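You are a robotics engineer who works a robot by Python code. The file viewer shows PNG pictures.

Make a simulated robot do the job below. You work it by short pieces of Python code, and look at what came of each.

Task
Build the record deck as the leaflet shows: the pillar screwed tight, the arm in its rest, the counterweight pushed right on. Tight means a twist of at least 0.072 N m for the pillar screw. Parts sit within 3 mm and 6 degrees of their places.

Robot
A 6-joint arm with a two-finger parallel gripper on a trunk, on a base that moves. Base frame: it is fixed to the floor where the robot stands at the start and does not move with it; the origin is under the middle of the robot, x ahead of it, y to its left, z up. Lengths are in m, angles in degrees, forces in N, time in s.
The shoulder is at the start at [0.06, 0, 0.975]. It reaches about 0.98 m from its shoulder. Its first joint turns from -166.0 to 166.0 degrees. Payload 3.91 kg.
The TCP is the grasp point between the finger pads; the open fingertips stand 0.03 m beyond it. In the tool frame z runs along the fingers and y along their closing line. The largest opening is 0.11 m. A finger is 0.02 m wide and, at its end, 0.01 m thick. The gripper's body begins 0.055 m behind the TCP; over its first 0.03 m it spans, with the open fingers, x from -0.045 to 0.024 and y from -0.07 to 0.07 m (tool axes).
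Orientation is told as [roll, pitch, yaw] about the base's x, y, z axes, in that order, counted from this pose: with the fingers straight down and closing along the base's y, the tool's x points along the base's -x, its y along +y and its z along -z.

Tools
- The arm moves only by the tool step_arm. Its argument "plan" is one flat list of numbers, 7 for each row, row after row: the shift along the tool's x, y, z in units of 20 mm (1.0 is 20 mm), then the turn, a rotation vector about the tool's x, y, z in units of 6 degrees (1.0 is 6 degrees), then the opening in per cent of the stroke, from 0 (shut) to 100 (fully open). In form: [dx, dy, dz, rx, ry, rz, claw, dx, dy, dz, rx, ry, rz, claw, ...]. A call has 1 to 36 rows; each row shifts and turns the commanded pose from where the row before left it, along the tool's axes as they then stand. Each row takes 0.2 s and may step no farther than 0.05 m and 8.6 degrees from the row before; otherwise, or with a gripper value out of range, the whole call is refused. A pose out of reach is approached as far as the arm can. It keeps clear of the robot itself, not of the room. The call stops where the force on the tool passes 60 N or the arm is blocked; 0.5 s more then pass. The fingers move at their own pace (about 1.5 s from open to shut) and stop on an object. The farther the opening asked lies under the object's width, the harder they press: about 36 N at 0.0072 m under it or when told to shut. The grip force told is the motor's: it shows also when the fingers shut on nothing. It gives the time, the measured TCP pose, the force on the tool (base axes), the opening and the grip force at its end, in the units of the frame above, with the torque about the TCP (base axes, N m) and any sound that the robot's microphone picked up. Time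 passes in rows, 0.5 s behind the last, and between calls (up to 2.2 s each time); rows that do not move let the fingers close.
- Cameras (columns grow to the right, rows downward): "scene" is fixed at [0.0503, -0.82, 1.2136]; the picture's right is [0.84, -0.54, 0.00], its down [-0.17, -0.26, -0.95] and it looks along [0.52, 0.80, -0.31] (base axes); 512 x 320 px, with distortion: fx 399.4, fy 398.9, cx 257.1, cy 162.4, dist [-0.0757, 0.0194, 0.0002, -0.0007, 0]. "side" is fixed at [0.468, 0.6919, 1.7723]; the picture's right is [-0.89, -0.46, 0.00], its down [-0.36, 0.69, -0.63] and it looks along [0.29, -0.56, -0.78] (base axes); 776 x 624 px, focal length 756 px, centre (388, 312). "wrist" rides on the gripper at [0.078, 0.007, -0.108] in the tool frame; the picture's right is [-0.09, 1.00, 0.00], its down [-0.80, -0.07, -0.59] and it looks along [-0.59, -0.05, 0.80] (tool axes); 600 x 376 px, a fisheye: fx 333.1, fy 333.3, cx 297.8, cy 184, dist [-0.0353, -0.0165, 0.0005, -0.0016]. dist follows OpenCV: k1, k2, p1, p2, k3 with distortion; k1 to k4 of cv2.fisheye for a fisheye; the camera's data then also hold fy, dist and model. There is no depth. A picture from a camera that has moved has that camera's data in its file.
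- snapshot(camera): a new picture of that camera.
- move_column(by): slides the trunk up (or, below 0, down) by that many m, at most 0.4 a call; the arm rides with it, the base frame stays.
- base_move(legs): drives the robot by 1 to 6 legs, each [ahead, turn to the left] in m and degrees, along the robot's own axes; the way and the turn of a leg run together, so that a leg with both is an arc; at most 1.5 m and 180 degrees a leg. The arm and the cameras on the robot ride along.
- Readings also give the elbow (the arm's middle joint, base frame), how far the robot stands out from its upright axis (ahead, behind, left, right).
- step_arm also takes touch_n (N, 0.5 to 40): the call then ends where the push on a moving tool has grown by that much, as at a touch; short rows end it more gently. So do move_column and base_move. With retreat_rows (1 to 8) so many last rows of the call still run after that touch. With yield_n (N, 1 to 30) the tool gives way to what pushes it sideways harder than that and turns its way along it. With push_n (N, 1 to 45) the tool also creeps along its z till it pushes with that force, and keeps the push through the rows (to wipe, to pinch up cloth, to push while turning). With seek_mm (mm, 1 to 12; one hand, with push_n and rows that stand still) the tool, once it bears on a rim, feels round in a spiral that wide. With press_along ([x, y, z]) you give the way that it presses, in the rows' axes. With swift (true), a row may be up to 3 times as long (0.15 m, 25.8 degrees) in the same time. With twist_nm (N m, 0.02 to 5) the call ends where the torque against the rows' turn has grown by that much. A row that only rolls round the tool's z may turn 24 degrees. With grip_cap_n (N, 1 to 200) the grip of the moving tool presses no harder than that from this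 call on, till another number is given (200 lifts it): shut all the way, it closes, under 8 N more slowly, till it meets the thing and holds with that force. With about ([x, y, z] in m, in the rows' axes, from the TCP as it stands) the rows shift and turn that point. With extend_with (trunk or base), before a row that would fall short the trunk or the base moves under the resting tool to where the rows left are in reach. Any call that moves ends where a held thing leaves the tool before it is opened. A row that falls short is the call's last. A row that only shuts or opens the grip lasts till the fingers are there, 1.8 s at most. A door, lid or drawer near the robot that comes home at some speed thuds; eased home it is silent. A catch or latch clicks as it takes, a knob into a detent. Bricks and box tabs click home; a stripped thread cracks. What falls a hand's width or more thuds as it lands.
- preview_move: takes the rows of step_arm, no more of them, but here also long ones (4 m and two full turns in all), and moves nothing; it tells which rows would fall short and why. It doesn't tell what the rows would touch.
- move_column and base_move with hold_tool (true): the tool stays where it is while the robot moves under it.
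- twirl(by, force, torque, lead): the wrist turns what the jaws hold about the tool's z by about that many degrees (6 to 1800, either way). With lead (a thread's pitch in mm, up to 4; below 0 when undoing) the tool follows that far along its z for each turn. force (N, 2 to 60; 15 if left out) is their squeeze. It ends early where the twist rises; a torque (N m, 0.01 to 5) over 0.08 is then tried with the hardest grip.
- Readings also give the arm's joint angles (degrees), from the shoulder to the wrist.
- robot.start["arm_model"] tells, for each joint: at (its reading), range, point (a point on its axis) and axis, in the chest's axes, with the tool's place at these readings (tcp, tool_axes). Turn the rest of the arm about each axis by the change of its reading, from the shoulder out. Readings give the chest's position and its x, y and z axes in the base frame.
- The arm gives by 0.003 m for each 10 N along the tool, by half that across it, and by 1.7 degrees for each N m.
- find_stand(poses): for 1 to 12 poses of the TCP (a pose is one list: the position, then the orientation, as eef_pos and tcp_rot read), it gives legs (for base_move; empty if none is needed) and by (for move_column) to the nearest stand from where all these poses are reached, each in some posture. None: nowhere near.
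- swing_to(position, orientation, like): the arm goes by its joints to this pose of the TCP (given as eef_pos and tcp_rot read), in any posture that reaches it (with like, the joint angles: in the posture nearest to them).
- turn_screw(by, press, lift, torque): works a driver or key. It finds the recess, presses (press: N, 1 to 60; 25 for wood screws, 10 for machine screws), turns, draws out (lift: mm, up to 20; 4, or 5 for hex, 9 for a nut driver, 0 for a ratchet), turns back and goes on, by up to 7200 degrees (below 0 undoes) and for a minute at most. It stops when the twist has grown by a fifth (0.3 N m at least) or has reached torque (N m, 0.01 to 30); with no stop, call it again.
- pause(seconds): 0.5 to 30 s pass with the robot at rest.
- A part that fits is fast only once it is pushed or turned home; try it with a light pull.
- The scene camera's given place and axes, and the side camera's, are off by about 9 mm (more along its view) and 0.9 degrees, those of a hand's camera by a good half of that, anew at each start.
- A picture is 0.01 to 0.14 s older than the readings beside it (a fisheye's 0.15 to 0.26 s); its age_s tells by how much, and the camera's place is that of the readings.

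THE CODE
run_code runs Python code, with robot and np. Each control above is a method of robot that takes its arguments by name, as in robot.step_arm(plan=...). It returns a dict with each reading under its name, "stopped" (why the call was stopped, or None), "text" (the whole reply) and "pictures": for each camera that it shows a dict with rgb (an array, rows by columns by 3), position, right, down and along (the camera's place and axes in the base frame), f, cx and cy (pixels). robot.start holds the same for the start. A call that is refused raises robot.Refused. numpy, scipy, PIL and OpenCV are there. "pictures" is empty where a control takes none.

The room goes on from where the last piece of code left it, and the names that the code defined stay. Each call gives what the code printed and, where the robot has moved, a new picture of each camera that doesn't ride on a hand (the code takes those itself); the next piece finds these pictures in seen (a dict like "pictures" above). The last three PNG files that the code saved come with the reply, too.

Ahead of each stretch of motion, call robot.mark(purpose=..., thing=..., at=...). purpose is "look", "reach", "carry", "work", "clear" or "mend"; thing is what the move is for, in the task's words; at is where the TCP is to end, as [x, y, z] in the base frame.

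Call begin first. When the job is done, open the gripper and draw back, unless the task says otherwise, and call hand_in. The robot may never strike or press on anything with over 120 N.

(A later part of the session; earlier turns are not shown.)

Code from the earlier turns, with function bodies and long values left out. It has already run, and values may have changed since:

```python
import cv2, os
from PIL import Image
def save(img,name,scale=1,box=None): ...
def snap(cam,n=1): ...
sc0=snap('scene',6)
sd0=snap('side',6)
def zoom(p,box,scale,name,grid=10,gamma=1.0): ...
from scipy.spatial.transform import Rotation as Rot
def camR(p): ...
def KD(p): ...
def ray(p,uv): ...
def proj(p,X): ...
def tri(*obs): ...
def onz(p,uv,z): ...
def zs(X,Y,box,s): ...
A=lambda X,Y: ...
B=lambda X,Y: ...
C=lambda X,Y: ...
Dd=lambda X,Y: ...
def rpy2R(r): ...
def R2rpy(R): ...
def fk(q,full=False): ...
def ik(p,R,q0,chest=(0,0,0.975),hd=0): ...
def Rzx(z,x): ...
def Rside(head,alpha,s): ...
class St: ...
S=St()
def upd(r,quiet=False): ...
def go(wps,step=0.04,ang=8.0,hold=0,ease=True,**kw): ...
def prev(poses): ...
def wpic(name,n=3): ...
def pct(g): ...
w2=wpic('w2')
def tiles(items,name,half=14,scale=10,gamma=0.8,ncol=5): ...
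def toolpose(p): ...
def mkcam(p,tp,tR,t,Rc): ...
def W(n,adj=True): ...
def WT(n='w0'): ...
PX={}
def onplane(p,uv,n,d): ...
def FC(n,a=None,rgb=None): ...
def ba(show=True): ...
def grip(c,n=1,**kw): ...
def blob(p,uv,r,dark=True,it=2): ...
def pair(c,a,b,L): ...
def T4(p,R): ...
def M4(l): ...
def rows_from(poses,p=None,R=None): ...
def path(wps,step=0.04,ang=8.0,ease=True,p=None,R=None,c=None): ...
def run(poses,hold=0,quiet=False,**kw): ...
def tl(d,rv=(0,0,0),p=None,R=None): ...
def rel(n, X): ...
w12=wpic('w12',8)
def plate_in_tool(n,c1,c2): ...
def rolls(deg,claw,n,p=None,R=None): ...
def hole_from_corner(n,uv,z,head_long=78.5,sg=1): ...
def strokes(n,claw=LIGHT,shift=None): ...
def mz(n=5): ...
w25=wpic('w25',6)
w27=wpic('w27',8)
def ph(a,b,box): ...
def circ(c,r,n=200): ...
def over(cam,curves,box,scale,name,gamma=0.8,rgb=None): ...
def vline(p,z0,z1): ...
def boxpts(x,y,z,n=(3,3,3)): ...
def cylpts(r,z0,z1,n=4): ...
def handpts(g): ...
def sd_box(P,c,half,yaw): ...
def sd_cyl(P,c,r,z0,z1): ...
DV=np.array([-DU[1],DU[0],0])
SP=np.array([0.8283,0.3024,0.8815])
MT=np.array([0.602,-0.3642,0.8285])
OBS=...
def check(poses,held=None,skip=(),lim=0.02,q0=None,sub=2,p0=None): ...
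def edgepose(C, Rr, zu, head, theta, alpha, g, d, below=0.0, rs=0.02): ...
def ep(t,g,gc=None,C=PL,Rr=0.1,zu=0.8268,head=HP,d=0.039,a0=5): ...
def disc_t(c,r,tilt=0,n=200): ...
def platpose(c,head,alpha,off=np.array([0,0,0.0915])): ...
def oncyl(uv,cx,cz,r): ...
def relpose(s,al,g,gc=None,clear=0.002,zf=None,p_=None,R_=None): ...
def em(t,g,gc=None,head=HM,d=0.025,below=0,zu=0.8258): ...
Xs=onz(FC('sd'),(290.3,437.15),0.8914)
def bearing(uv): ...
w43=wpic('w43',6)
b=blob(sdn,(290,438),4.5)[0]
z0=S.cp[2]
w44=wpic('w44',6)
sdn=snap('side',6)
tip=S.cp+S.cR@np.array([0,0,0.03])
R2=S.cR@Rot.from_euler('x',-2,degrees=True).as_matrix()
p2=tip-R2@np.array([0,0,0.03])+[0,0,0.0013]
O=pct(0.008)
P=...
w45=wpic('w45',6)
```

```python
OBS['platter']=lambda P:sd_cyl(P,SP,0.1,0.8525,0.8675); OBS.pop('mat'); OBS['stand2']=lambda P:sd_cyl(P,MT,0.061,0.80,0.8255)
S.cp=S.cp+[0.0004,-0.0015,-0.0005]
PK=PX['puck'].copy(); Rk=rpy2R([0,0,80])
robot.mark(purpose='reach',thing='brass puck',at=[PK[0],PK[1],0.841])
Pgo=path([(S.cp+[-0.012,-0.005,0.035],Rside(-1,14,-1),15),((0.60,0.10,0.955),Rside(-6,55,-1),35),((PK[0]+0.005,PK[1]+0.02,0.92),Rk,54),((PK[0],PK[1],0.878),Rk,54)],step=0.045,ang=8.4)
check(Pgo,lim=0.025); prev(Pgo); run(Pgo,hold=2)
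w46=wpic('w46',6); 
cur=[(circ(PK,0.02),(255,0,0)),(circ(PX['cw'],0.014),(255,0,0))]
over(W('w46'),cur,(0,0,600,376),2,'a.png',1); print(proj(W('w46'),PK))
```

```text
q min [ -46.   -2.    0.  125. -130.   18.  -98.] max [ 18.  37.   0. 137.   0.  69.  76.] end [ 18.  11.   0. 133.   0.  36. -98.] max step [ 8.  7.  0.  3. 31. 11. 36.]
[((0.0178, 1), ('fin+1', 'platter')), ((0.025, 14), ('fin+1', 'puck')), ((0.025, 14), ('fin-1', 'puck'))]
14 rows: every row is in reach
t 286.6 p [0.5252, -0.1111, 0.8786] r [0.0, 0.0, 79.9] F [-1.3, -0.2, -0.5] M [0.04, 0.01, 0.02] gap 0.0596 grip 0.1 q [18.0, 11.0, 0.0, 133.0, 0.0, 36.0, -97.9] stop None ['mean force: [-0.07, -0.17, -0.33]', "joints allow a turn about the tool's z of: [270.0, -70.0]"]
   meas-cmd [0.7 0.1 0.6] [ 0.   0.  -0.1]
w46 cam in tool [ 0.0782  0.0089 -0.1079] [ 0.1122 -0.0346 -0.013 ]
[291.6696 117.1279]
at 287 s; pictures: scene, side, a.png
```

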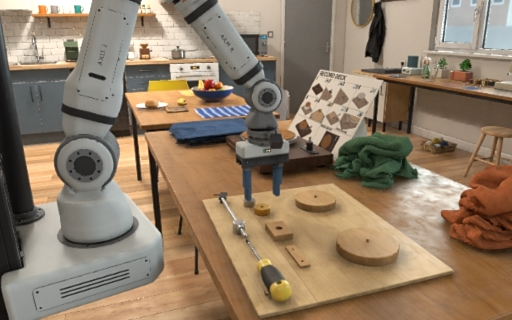

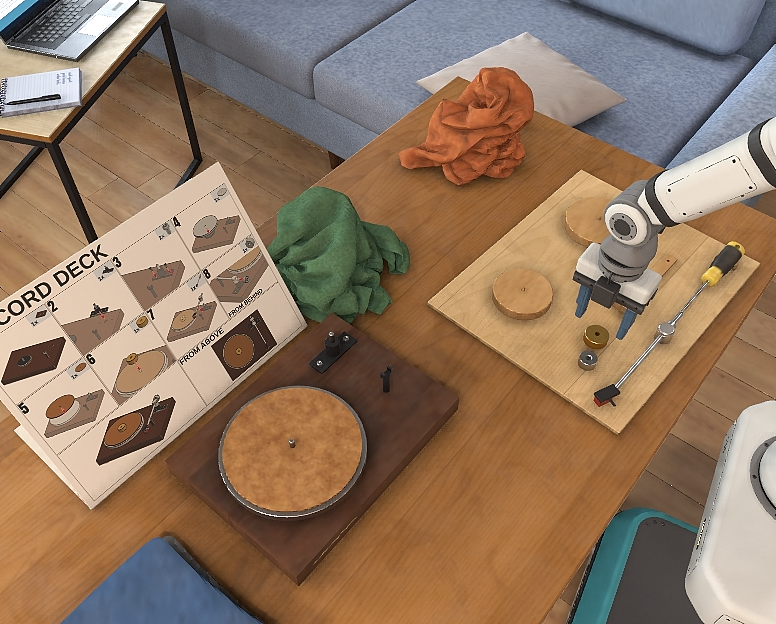

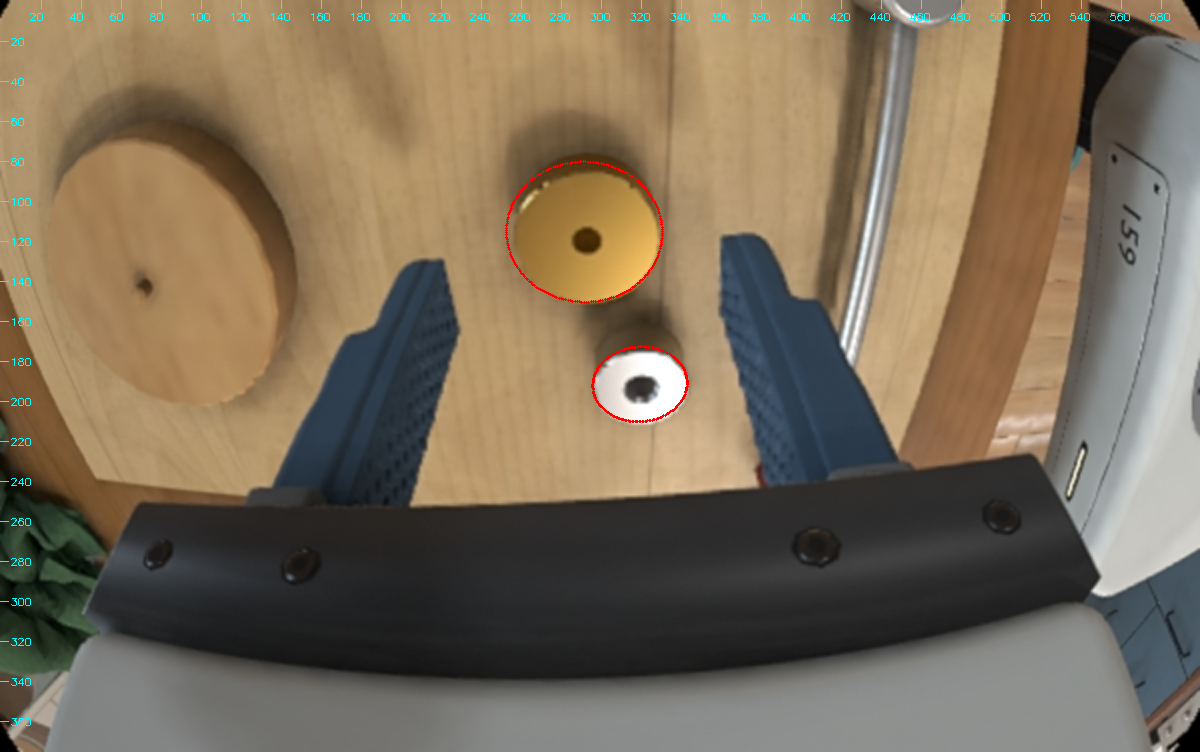

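```python
b=blob(w46,(292.8,119.4),10)[0]; X=onz(W('w46'),b,PK[2]); d=rel('w46',X); print(b,d)
go([(S.cp+S.cR@(d-[0,0,0.018]),None,48)],step=0.018)
grip(0)
w47=wpic('w47',6); zoom(w47,(210,80,380,220),6,'b.png',10,0.8)
assert 0.034<S.gap<0.043
robot.mark(purpose='carry',thing='brass puck',at=[SP[0],SP[1],0.904])
Rk2=rpy2R([0,0,60])
Pc=path([(S.cp+[0,0,0.035],None),((0.57,-0.05,0.94),None),((0.80,0.265,0.975),Rk2),((SP[0],SP[1],0.965),Rk2)],step=0.045)
check(Pc,held=(0.04,cylpts(0.02,0.018,0.036)),skip=('puck',),lim=0.02); prev(Pc); run(Pc,hold=2)
w48=wpic('w48',6); zoom(w48,(230,40,360,200),7,'a.png',10,0.8); print(proj(W('w48'),SP),proj(W('w48'),np.array([SP[0],SP[1],0.8675])))
```

```text
[292.8777 119.8304] [-0.0005 -0.0001  0.0555]
t 288.2 p [0.5248, -0.112, 0.8406] r [0.1, 0.0, 80.0] F [-0.1, 0.3, 0.8] M [0.02, -0.02, 0.0] gap 0.0527 grip 0.0 q [17.9, 16.0, 0.0, 134.4, -0.1, 29.7, -97.8] stop None ["joints allow a turn about the tool's z of: [270.0, -70.0]"]
   meas-cmd [ 0.2 -1.2  0.1] [ 0.02  0.1  -0.  ]
t 289.2 p [0.5247, -0.1119, 0.8404] r [0.0, 0.1, 80.0] F [0.0, -1.0, -0.3] M [-0.02, 0.05, 0.0] gap 0.0373 grip 36.0 q [17.9, 16.0, 0.0, 134.5, -0.2, 29.5, -97.7] stop None ['mean force: [0.08, 0.0, 0.15]', "joints allow a turn about the tool's z of: [270.0, -70.0]"]
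w47 cam in tool [ 0.0772  0.0083 -0.1084] [ 0.0117 -0.0475 -0.002 ]
q min [-25.   7.   0.  45.   0.  33. -98.] max [ 18.  53.   0. 134.   0.  82. -35.] end [-25.  53.   0.  45.   0.  82. -35.] max step [ 5.  6.  0. 12.  0.  7.  7.]
[((0.0088, 1), ('held', 'board')), ((0.013300000000000001, 1), ('fin+1', 'board')), ((0.013300000000000001, 1), ('fin-1', 'board')), ((0.0143, 1), ('held', 'table')), ((0.0161, 1), ('held', 'cw')), ((0.0188, 1), ('fin+1', 'table')), ((0.0188, 1), ('fin-1', 'table'))]
15 rows: every row is in reach
t 292.7 p [0.8276, 0.3018, 0.9645] r [-0.1, -0.1, 60.1] F [0.6, 0.0, -0.8] M [-0.01, -0.01, 0.01] gap 0.0373 grip 36.2 q [-25.0, 52.8, 0.0, 45.6, 0.0, 81.5, -35.1] stop None ['mean force: [0.15, -0.09, -1.03]', "joints allow a turn about the tool's z of: [200.0, -130.0]"]
   meas-cmd [-0.7 -0.6 -0.5] [ 0.04 -0.14  0.1 ]
w48 cam in tool [ 0.0791  0.0066 -0.1087] [ 0.0134 -0.0801 -0.0253]
[293.2054  99.3331] [293.5635  91.1431]
at 293 s; pictures: scene, side, b.png, a.png
```

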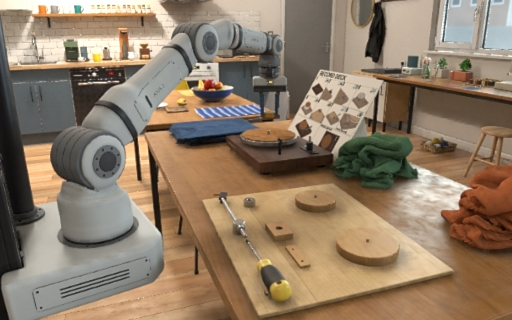

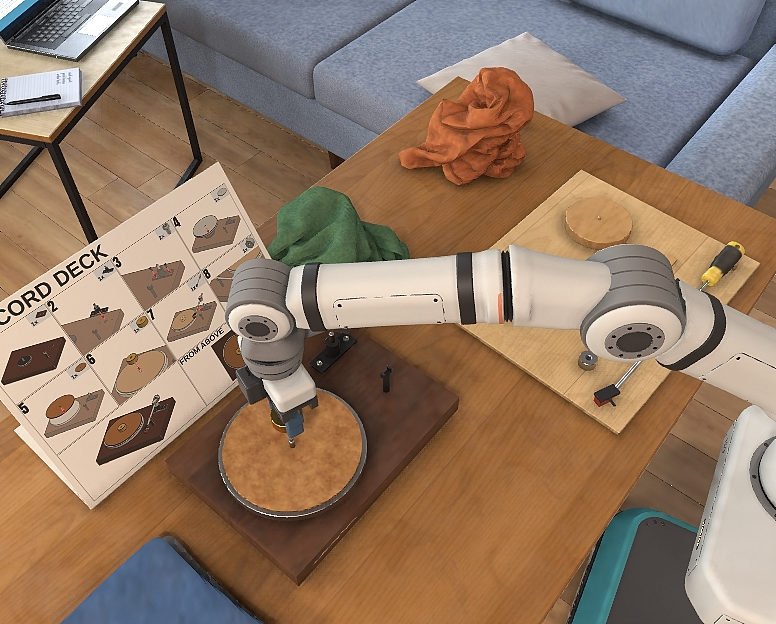

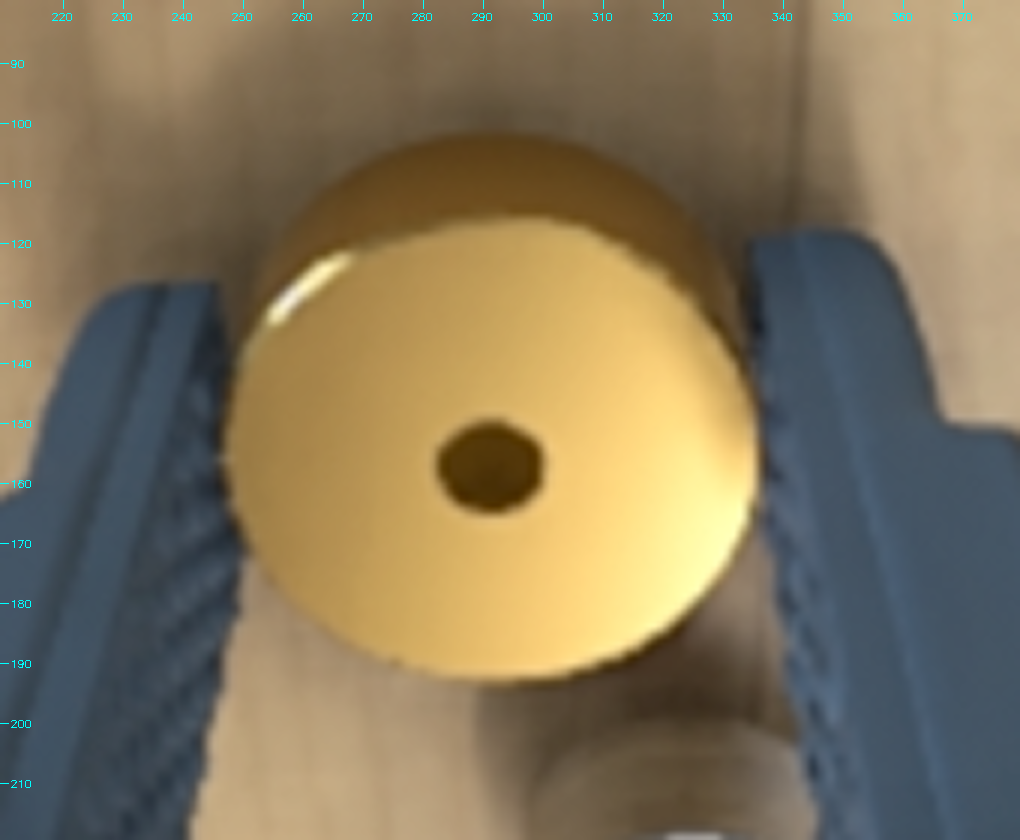

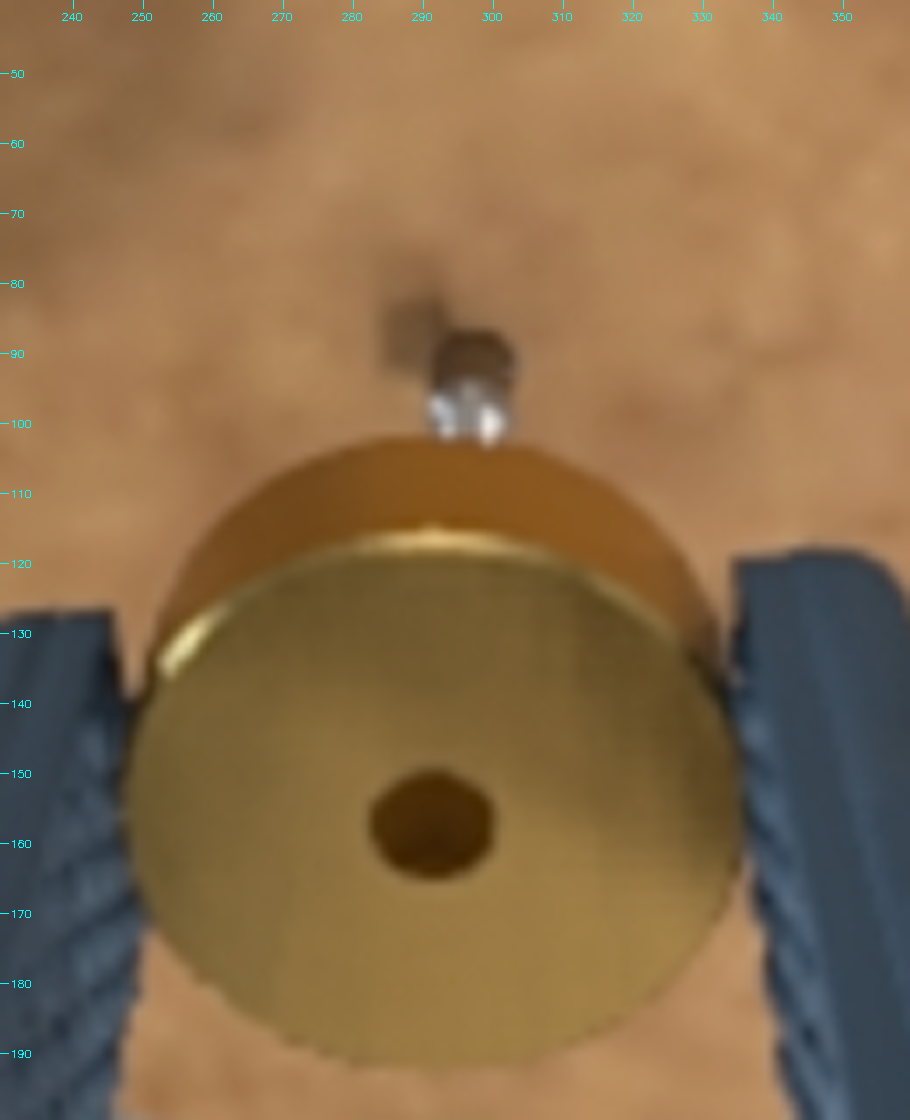

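```python
hp=onz(WT(),(291.4,157.2),0.0175); Xs2=onz(W('w48'),(297.2,91.9),0.8675); ds=rel('w48',Xs2); print(hp,Xs2,ds)
dd=S.cR@(ds-hp); dd[2]=0; print(dd)
tgt=S.cp+dd
go([(tgt-[0,0,0.025],None,0),(tgt-[0,0,0.043],None,0)],step=0.015,hold=1)
r=run(path([(tgt-[0,0,0.066],None,0)],step=0.002,ease=False),touch_n=4)
print('expected seat TCP z',0.8675+0.0350)
w49=wpic('w49',6); zoom(w49,(230,80,360,200),7,'a.png',10,0.8);
```

```text
[ 0.0003 -0.      0.0175] [0.8267 0.3041 0.8675] [-0.001   0.002   0.0977]
[-0.0011  0.0021  0.    ]
t 294.2 p [0.8274, 0.3026, 0.9226] r [-0.1, -0.1, 60.1] F [0.0, -0.7, -1.0] M [0.01, -0.01, -0.01] gap 0.0373 grip 35.9 q [-25.1, 53.8, 0.0, 50.3, 0.0, 75.7, -35.0] stop None ["joints allow a turn about the tool's z of: [200.0, -130.0]"]
   meas-cmd [ 0.2 -1.9  0.6] [ 0.04 -0.14  0.1 ]
t 296.1 p [0.8273, 0.3028, 0.9135] r [-0.1, 0.0, 60.1] F [-1.1, -1.7, 0.0] M [-0.04, 0.07, 0.0] gap 0.0373 grip 35.1 q [-25.1, 54.1, 0.0, 50.9, -0.1, 74.9, -35.0] stop stopped in row 7: the force on the tool changed by as much as was asked; the commanded pose now lies on the row's line, as far along as the tool got ["joints allow a turn about the tool's z of: [200.0, -130.0]", "stopped in row 7: the force on the tool changed by as much as was asked; the commanded pose now lies on the row's line, as far along as the tool got"]
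   meas-cmd [ 0.1 -1.7  0. ] [-0.05 -0.09  0.1 ]
expected seat TCP z 0.9025000000000001
w49 cam in tool [ 0.0783  0.0086 -0.1085] [0.0562 0.0419 0.0172]
at 296 s; pictures: scene, side, a.png
```

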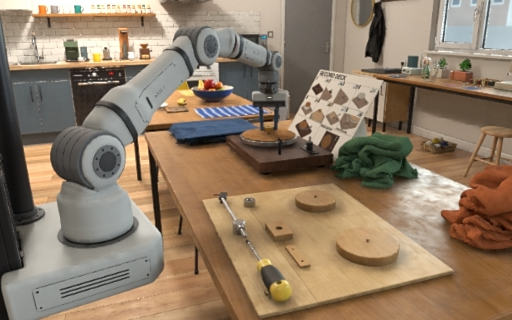

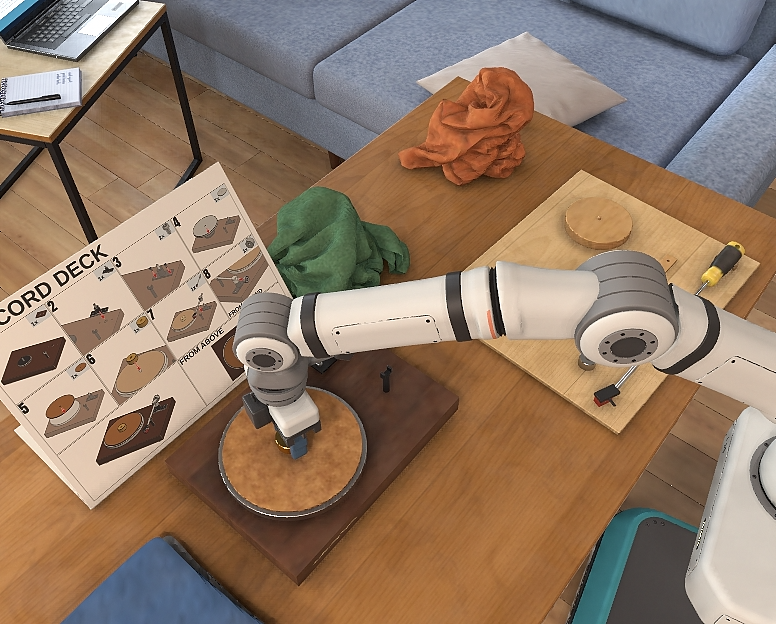

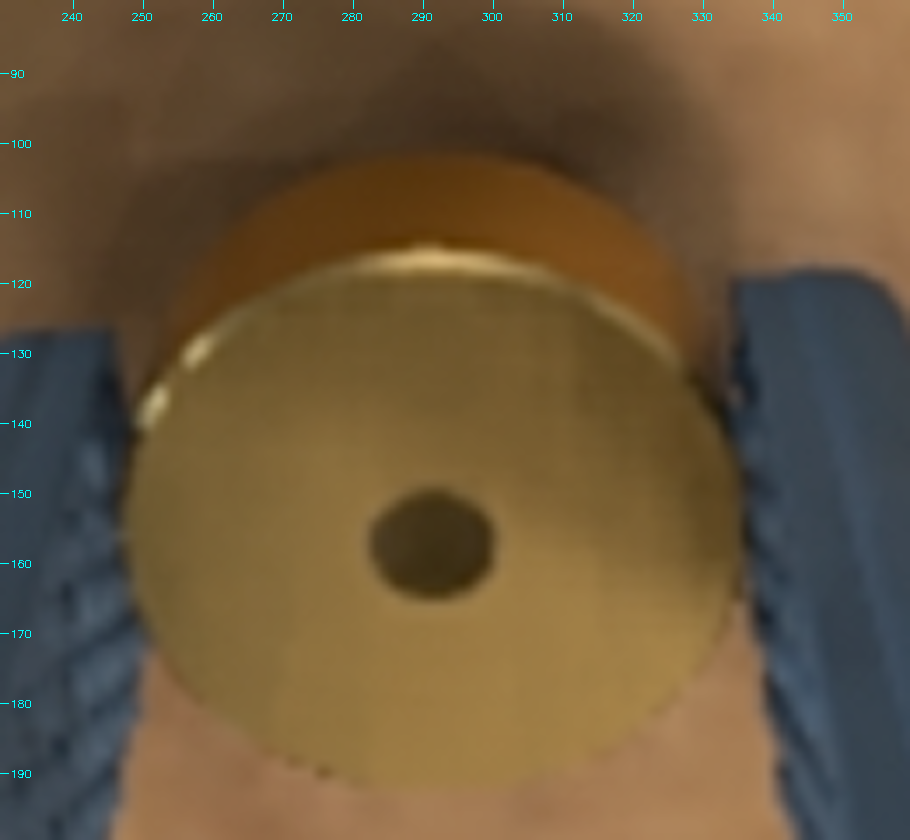

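```python
tgt=S.cp+[-0.0005,-0.0008,0]
r=run(path([(tgt-[0,0,0.0005],None,0),(tgt-[0,0,0.014],None,0)],step=0.0015,ease=False),touch_n=6)
w50=wpic('w50',6); zoom(w50,(230,80,360,200),7,'a.png',10,0.8);
```

```text
t 298.9 p [0.8283, 0.3026, 0.9023] r [-0.1, -0.1, 60.1] F [-0.2, -0.1, -1.3] M [0.01, -0.03, 0.0] gap 0.0373 grip 35.5 q [-25.1, 54.3, 0.0, 52.3, 0.0, 73.2, -35.0] stop stopped in row 10: the force on the tool changed by as much as was asked; the commanded pose now lies on the row's line, as far along as the tool got ["joints allow a turn about the tool's z of: [200.0, -130.0]", "stopped in row 10: the force on the tool changed by as much as was asked; the commanded pose now lies on the row's line, as far along as the tool got"]
   meas-cmd [ 1.6 -1.1 -0. ] [ 0.04 -0.14  0.1 ]
w50 cam in tool [ 0.0793  0.0094 -0.1076] [ 0.0887  0.0454 -0.0895]
at 299 s; pictures: scene, side, a.png
```

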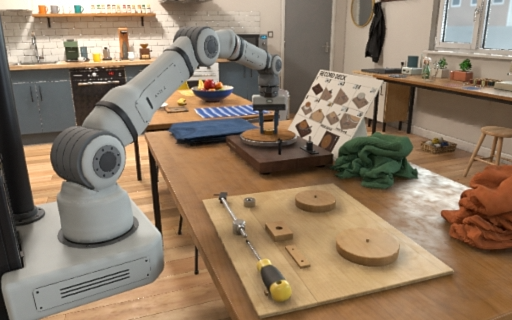

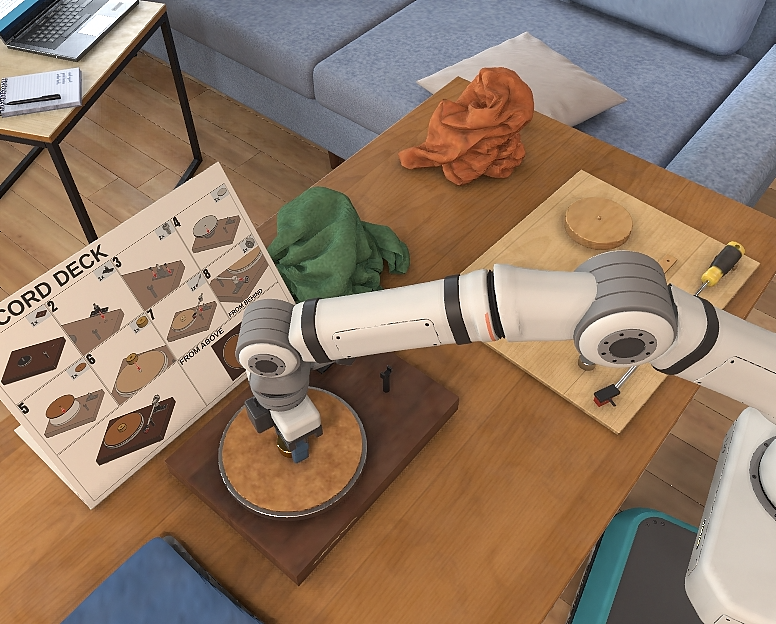

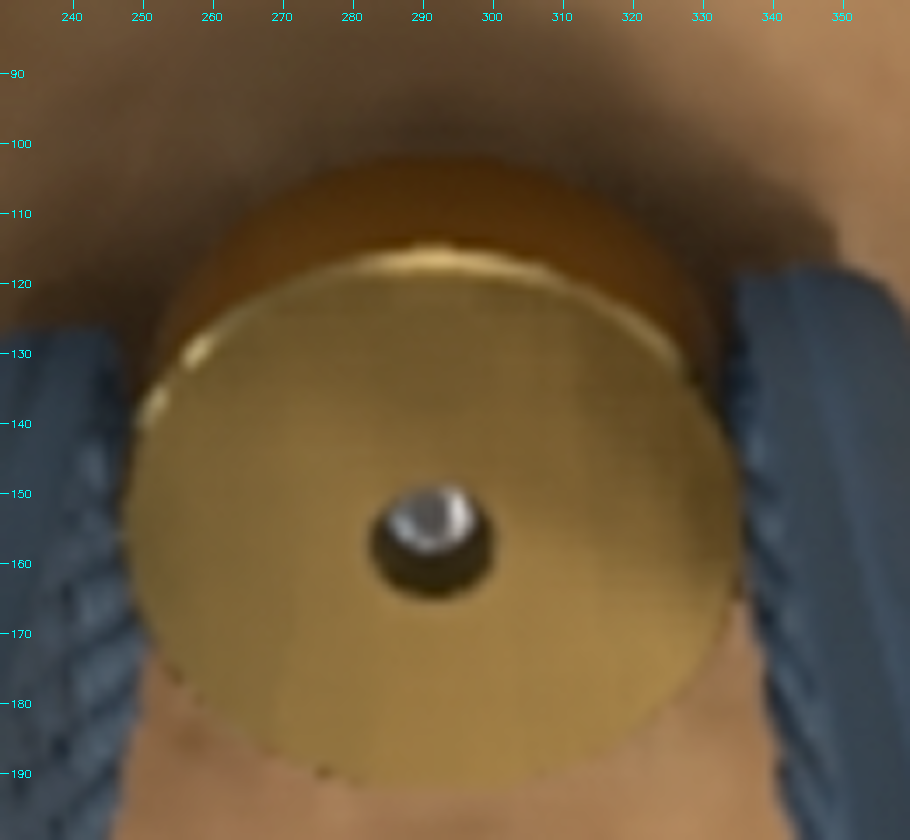

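```python
zoom(w25,(480,105,600,270),7,'a.png',10,0.7)
zoom(w2,(110,0,440,70),5,'b.png',10,0.7)
c1=zoom(w12,(65,125,140,210),8,'t.png',10,0.45); c2=zoom(sd0,(370,358,402,398),17,'t.png',10,0.5); c3=zoom(sc0,(270,132,290,160),24,'t.png',5,0.5)
H=max(c1.shape[0],c2.shape[0],c3.shape[0]); pad=lambda c:np.pad(c,((0,H-c.shape[0]),(0,0),(0,0)))
Image.fromarray(np.hstack([pad(c1),pad(c2),pad(c3)])).save('c.png'); os.remove('t.png')
```

```text
at 299 s; pictures: a.png, b.png, c.png
```

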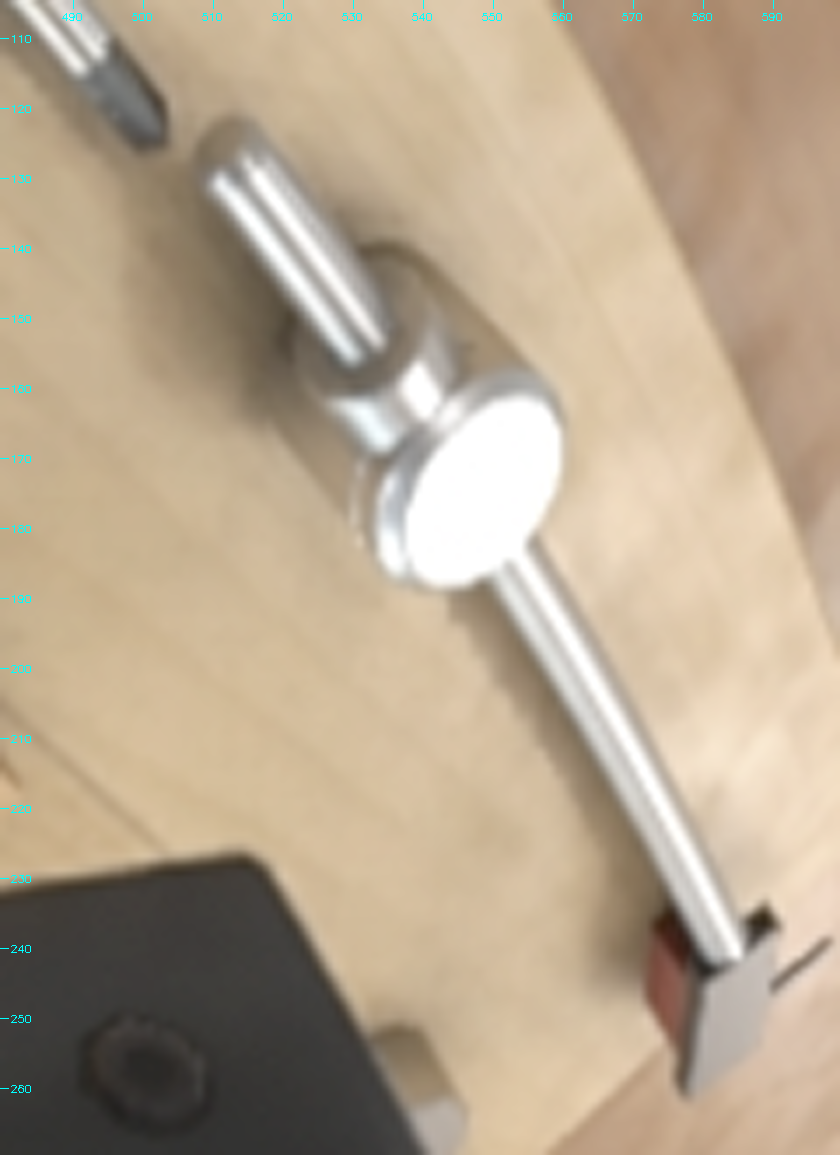

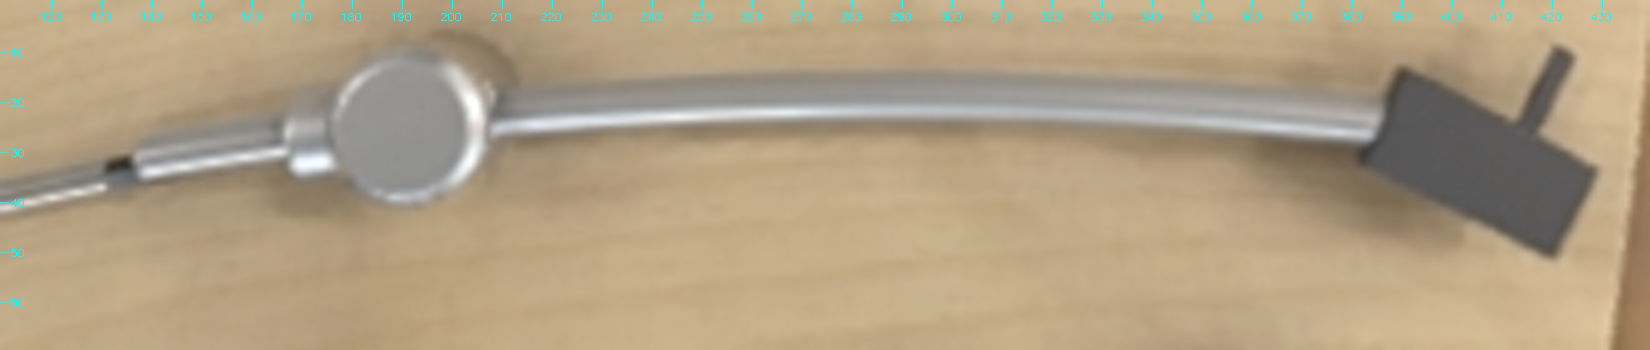

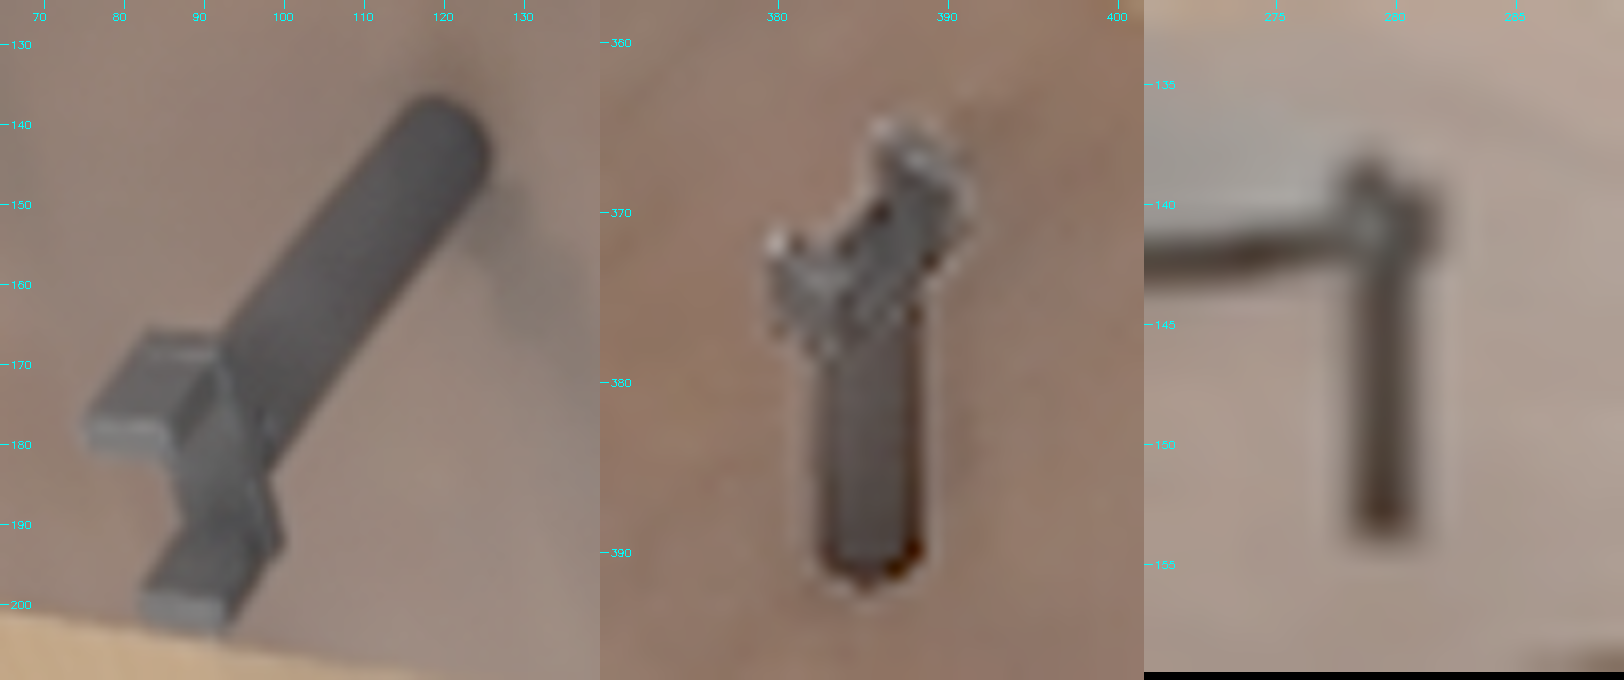

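```python
for n,o in dict(prongL=((W('w12'),(80.3,179)),(FC('sd'),(381.3,372.9)),(FC('sc'),(278.6,138.4))),prongR=((W('w12'),(87.5,201)),(FC('sd'),(387.5,366))),
  stub=((W('w25'),(511.8,126)),(W('w2'),(136.7,32.5)),(FC('sc'),(245,234.6))),collar=((W('w25'),(530.5,153)),(W('w2'),(167,28.7))),tube=((W('w25'),(583,241)),(W('w2'),(385,24)),(FC('sd'),(615.5,386.3)),(W('w3'),(527,16)))).items():
    X,e=tri(*o); PX[n]=X; print(n,X,e)
print('floor of fork',onplane(W('w12'),(92,184),DV,DV@PX['rb']))
hub=PX['hub']; ad=PX['tube']-PX['stub']; print('arm heading',np.degrees(np.arctan2(ad[1],ad[0])),'tilt',np.degrees(ad[2]/np.linalg.norm(ad)),[np.linalg.norm((PX[k]-hub)[:2]) for k in('stub','collar','tube')])
print('hub dia',np.linalg.norm(np.diff(onz(W('w2'),[(190,9),(191,41)],0.830),axis=0)),'stub dia',np.linalg.norm(np.diff(onz(W('w2'),[(155,24.6),(156,34.8)],0.824),axis=0)),'collar',np.linalg.norm(np.diff(onz(W('w2'),[(171,18),(172,35.6)],0.824),axis=0)),'tube',np.linalg.norm(np.diff(onz(W('w2'),[(290,13.5),(290,24.3)],0.824),axis=0)))
```

```text
prongL [0.7674 0.1567 0.8937] [array([ 1.2, -0.3]), array([0.5, 0.5]), array([ 0.1, -0.2])]
prongR [0.7655 0.1432 0.8955] [array([0.1, 0.5]), array([-0. ,  0.2])]
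stub [ 0.4178 -0.2132  0.8253] [array([1.2, 0.9]), array([-0.1, -0.3]), array([0.3, 0.4])]
collar [ 0.4261 -0.1865  0.8253] [array([ 0., -0.]), array([0., 0.])]
tube [ 0.4687 -0.0246  0.8256] [array([ 1.2, -0.4]), array([-0.6,  0.9]), array([-0.4,  0.3]), array([-0.7,  0.4])]
floor of fork [0.7676 0.1492 0.8881]
arm heading 74.90621002608441 tilt 0.0993759460654127 [np.float64(0.0499641250363866), np.float64(0.02207750467474642), np.float64(0.1453736388824614)]
hub dia 0.025961109903847753 stub dia 0.008823276910184336 collar 0.014892959377148091 tube 0.008589702520022164
at 299 s; pictures: none, as the robot has not moved
```

```python
def strip(items,name):
    cs=[zoom(p,b,s,'t.png',0,g) for p,b,s,g in items]; H=max(c.shape[0] for c in cs)
    Image.fromarray(np.hstack([np.pad(c,((0,H-c.shape[0]),(0,4),(0,0))) for c in cs])).save(name); os.remove('t.png')
strip([(w12,(545,180,600,260),10,0.9),(w12,(550,285,600,345),12,0.9),(w12,(480,105,535,165),10,0.8)],'a.png')
strip([(w27,(0,220,50,300),10,0.9),(w27,(75,195,120,245),12,0.8),(w46,(290,155,350,220),10,1.2)],'b.png')
save(w48['rgb'],'c.png',2)
```

```text
at 299 s; pictures: a.png, b.png, c.png
```

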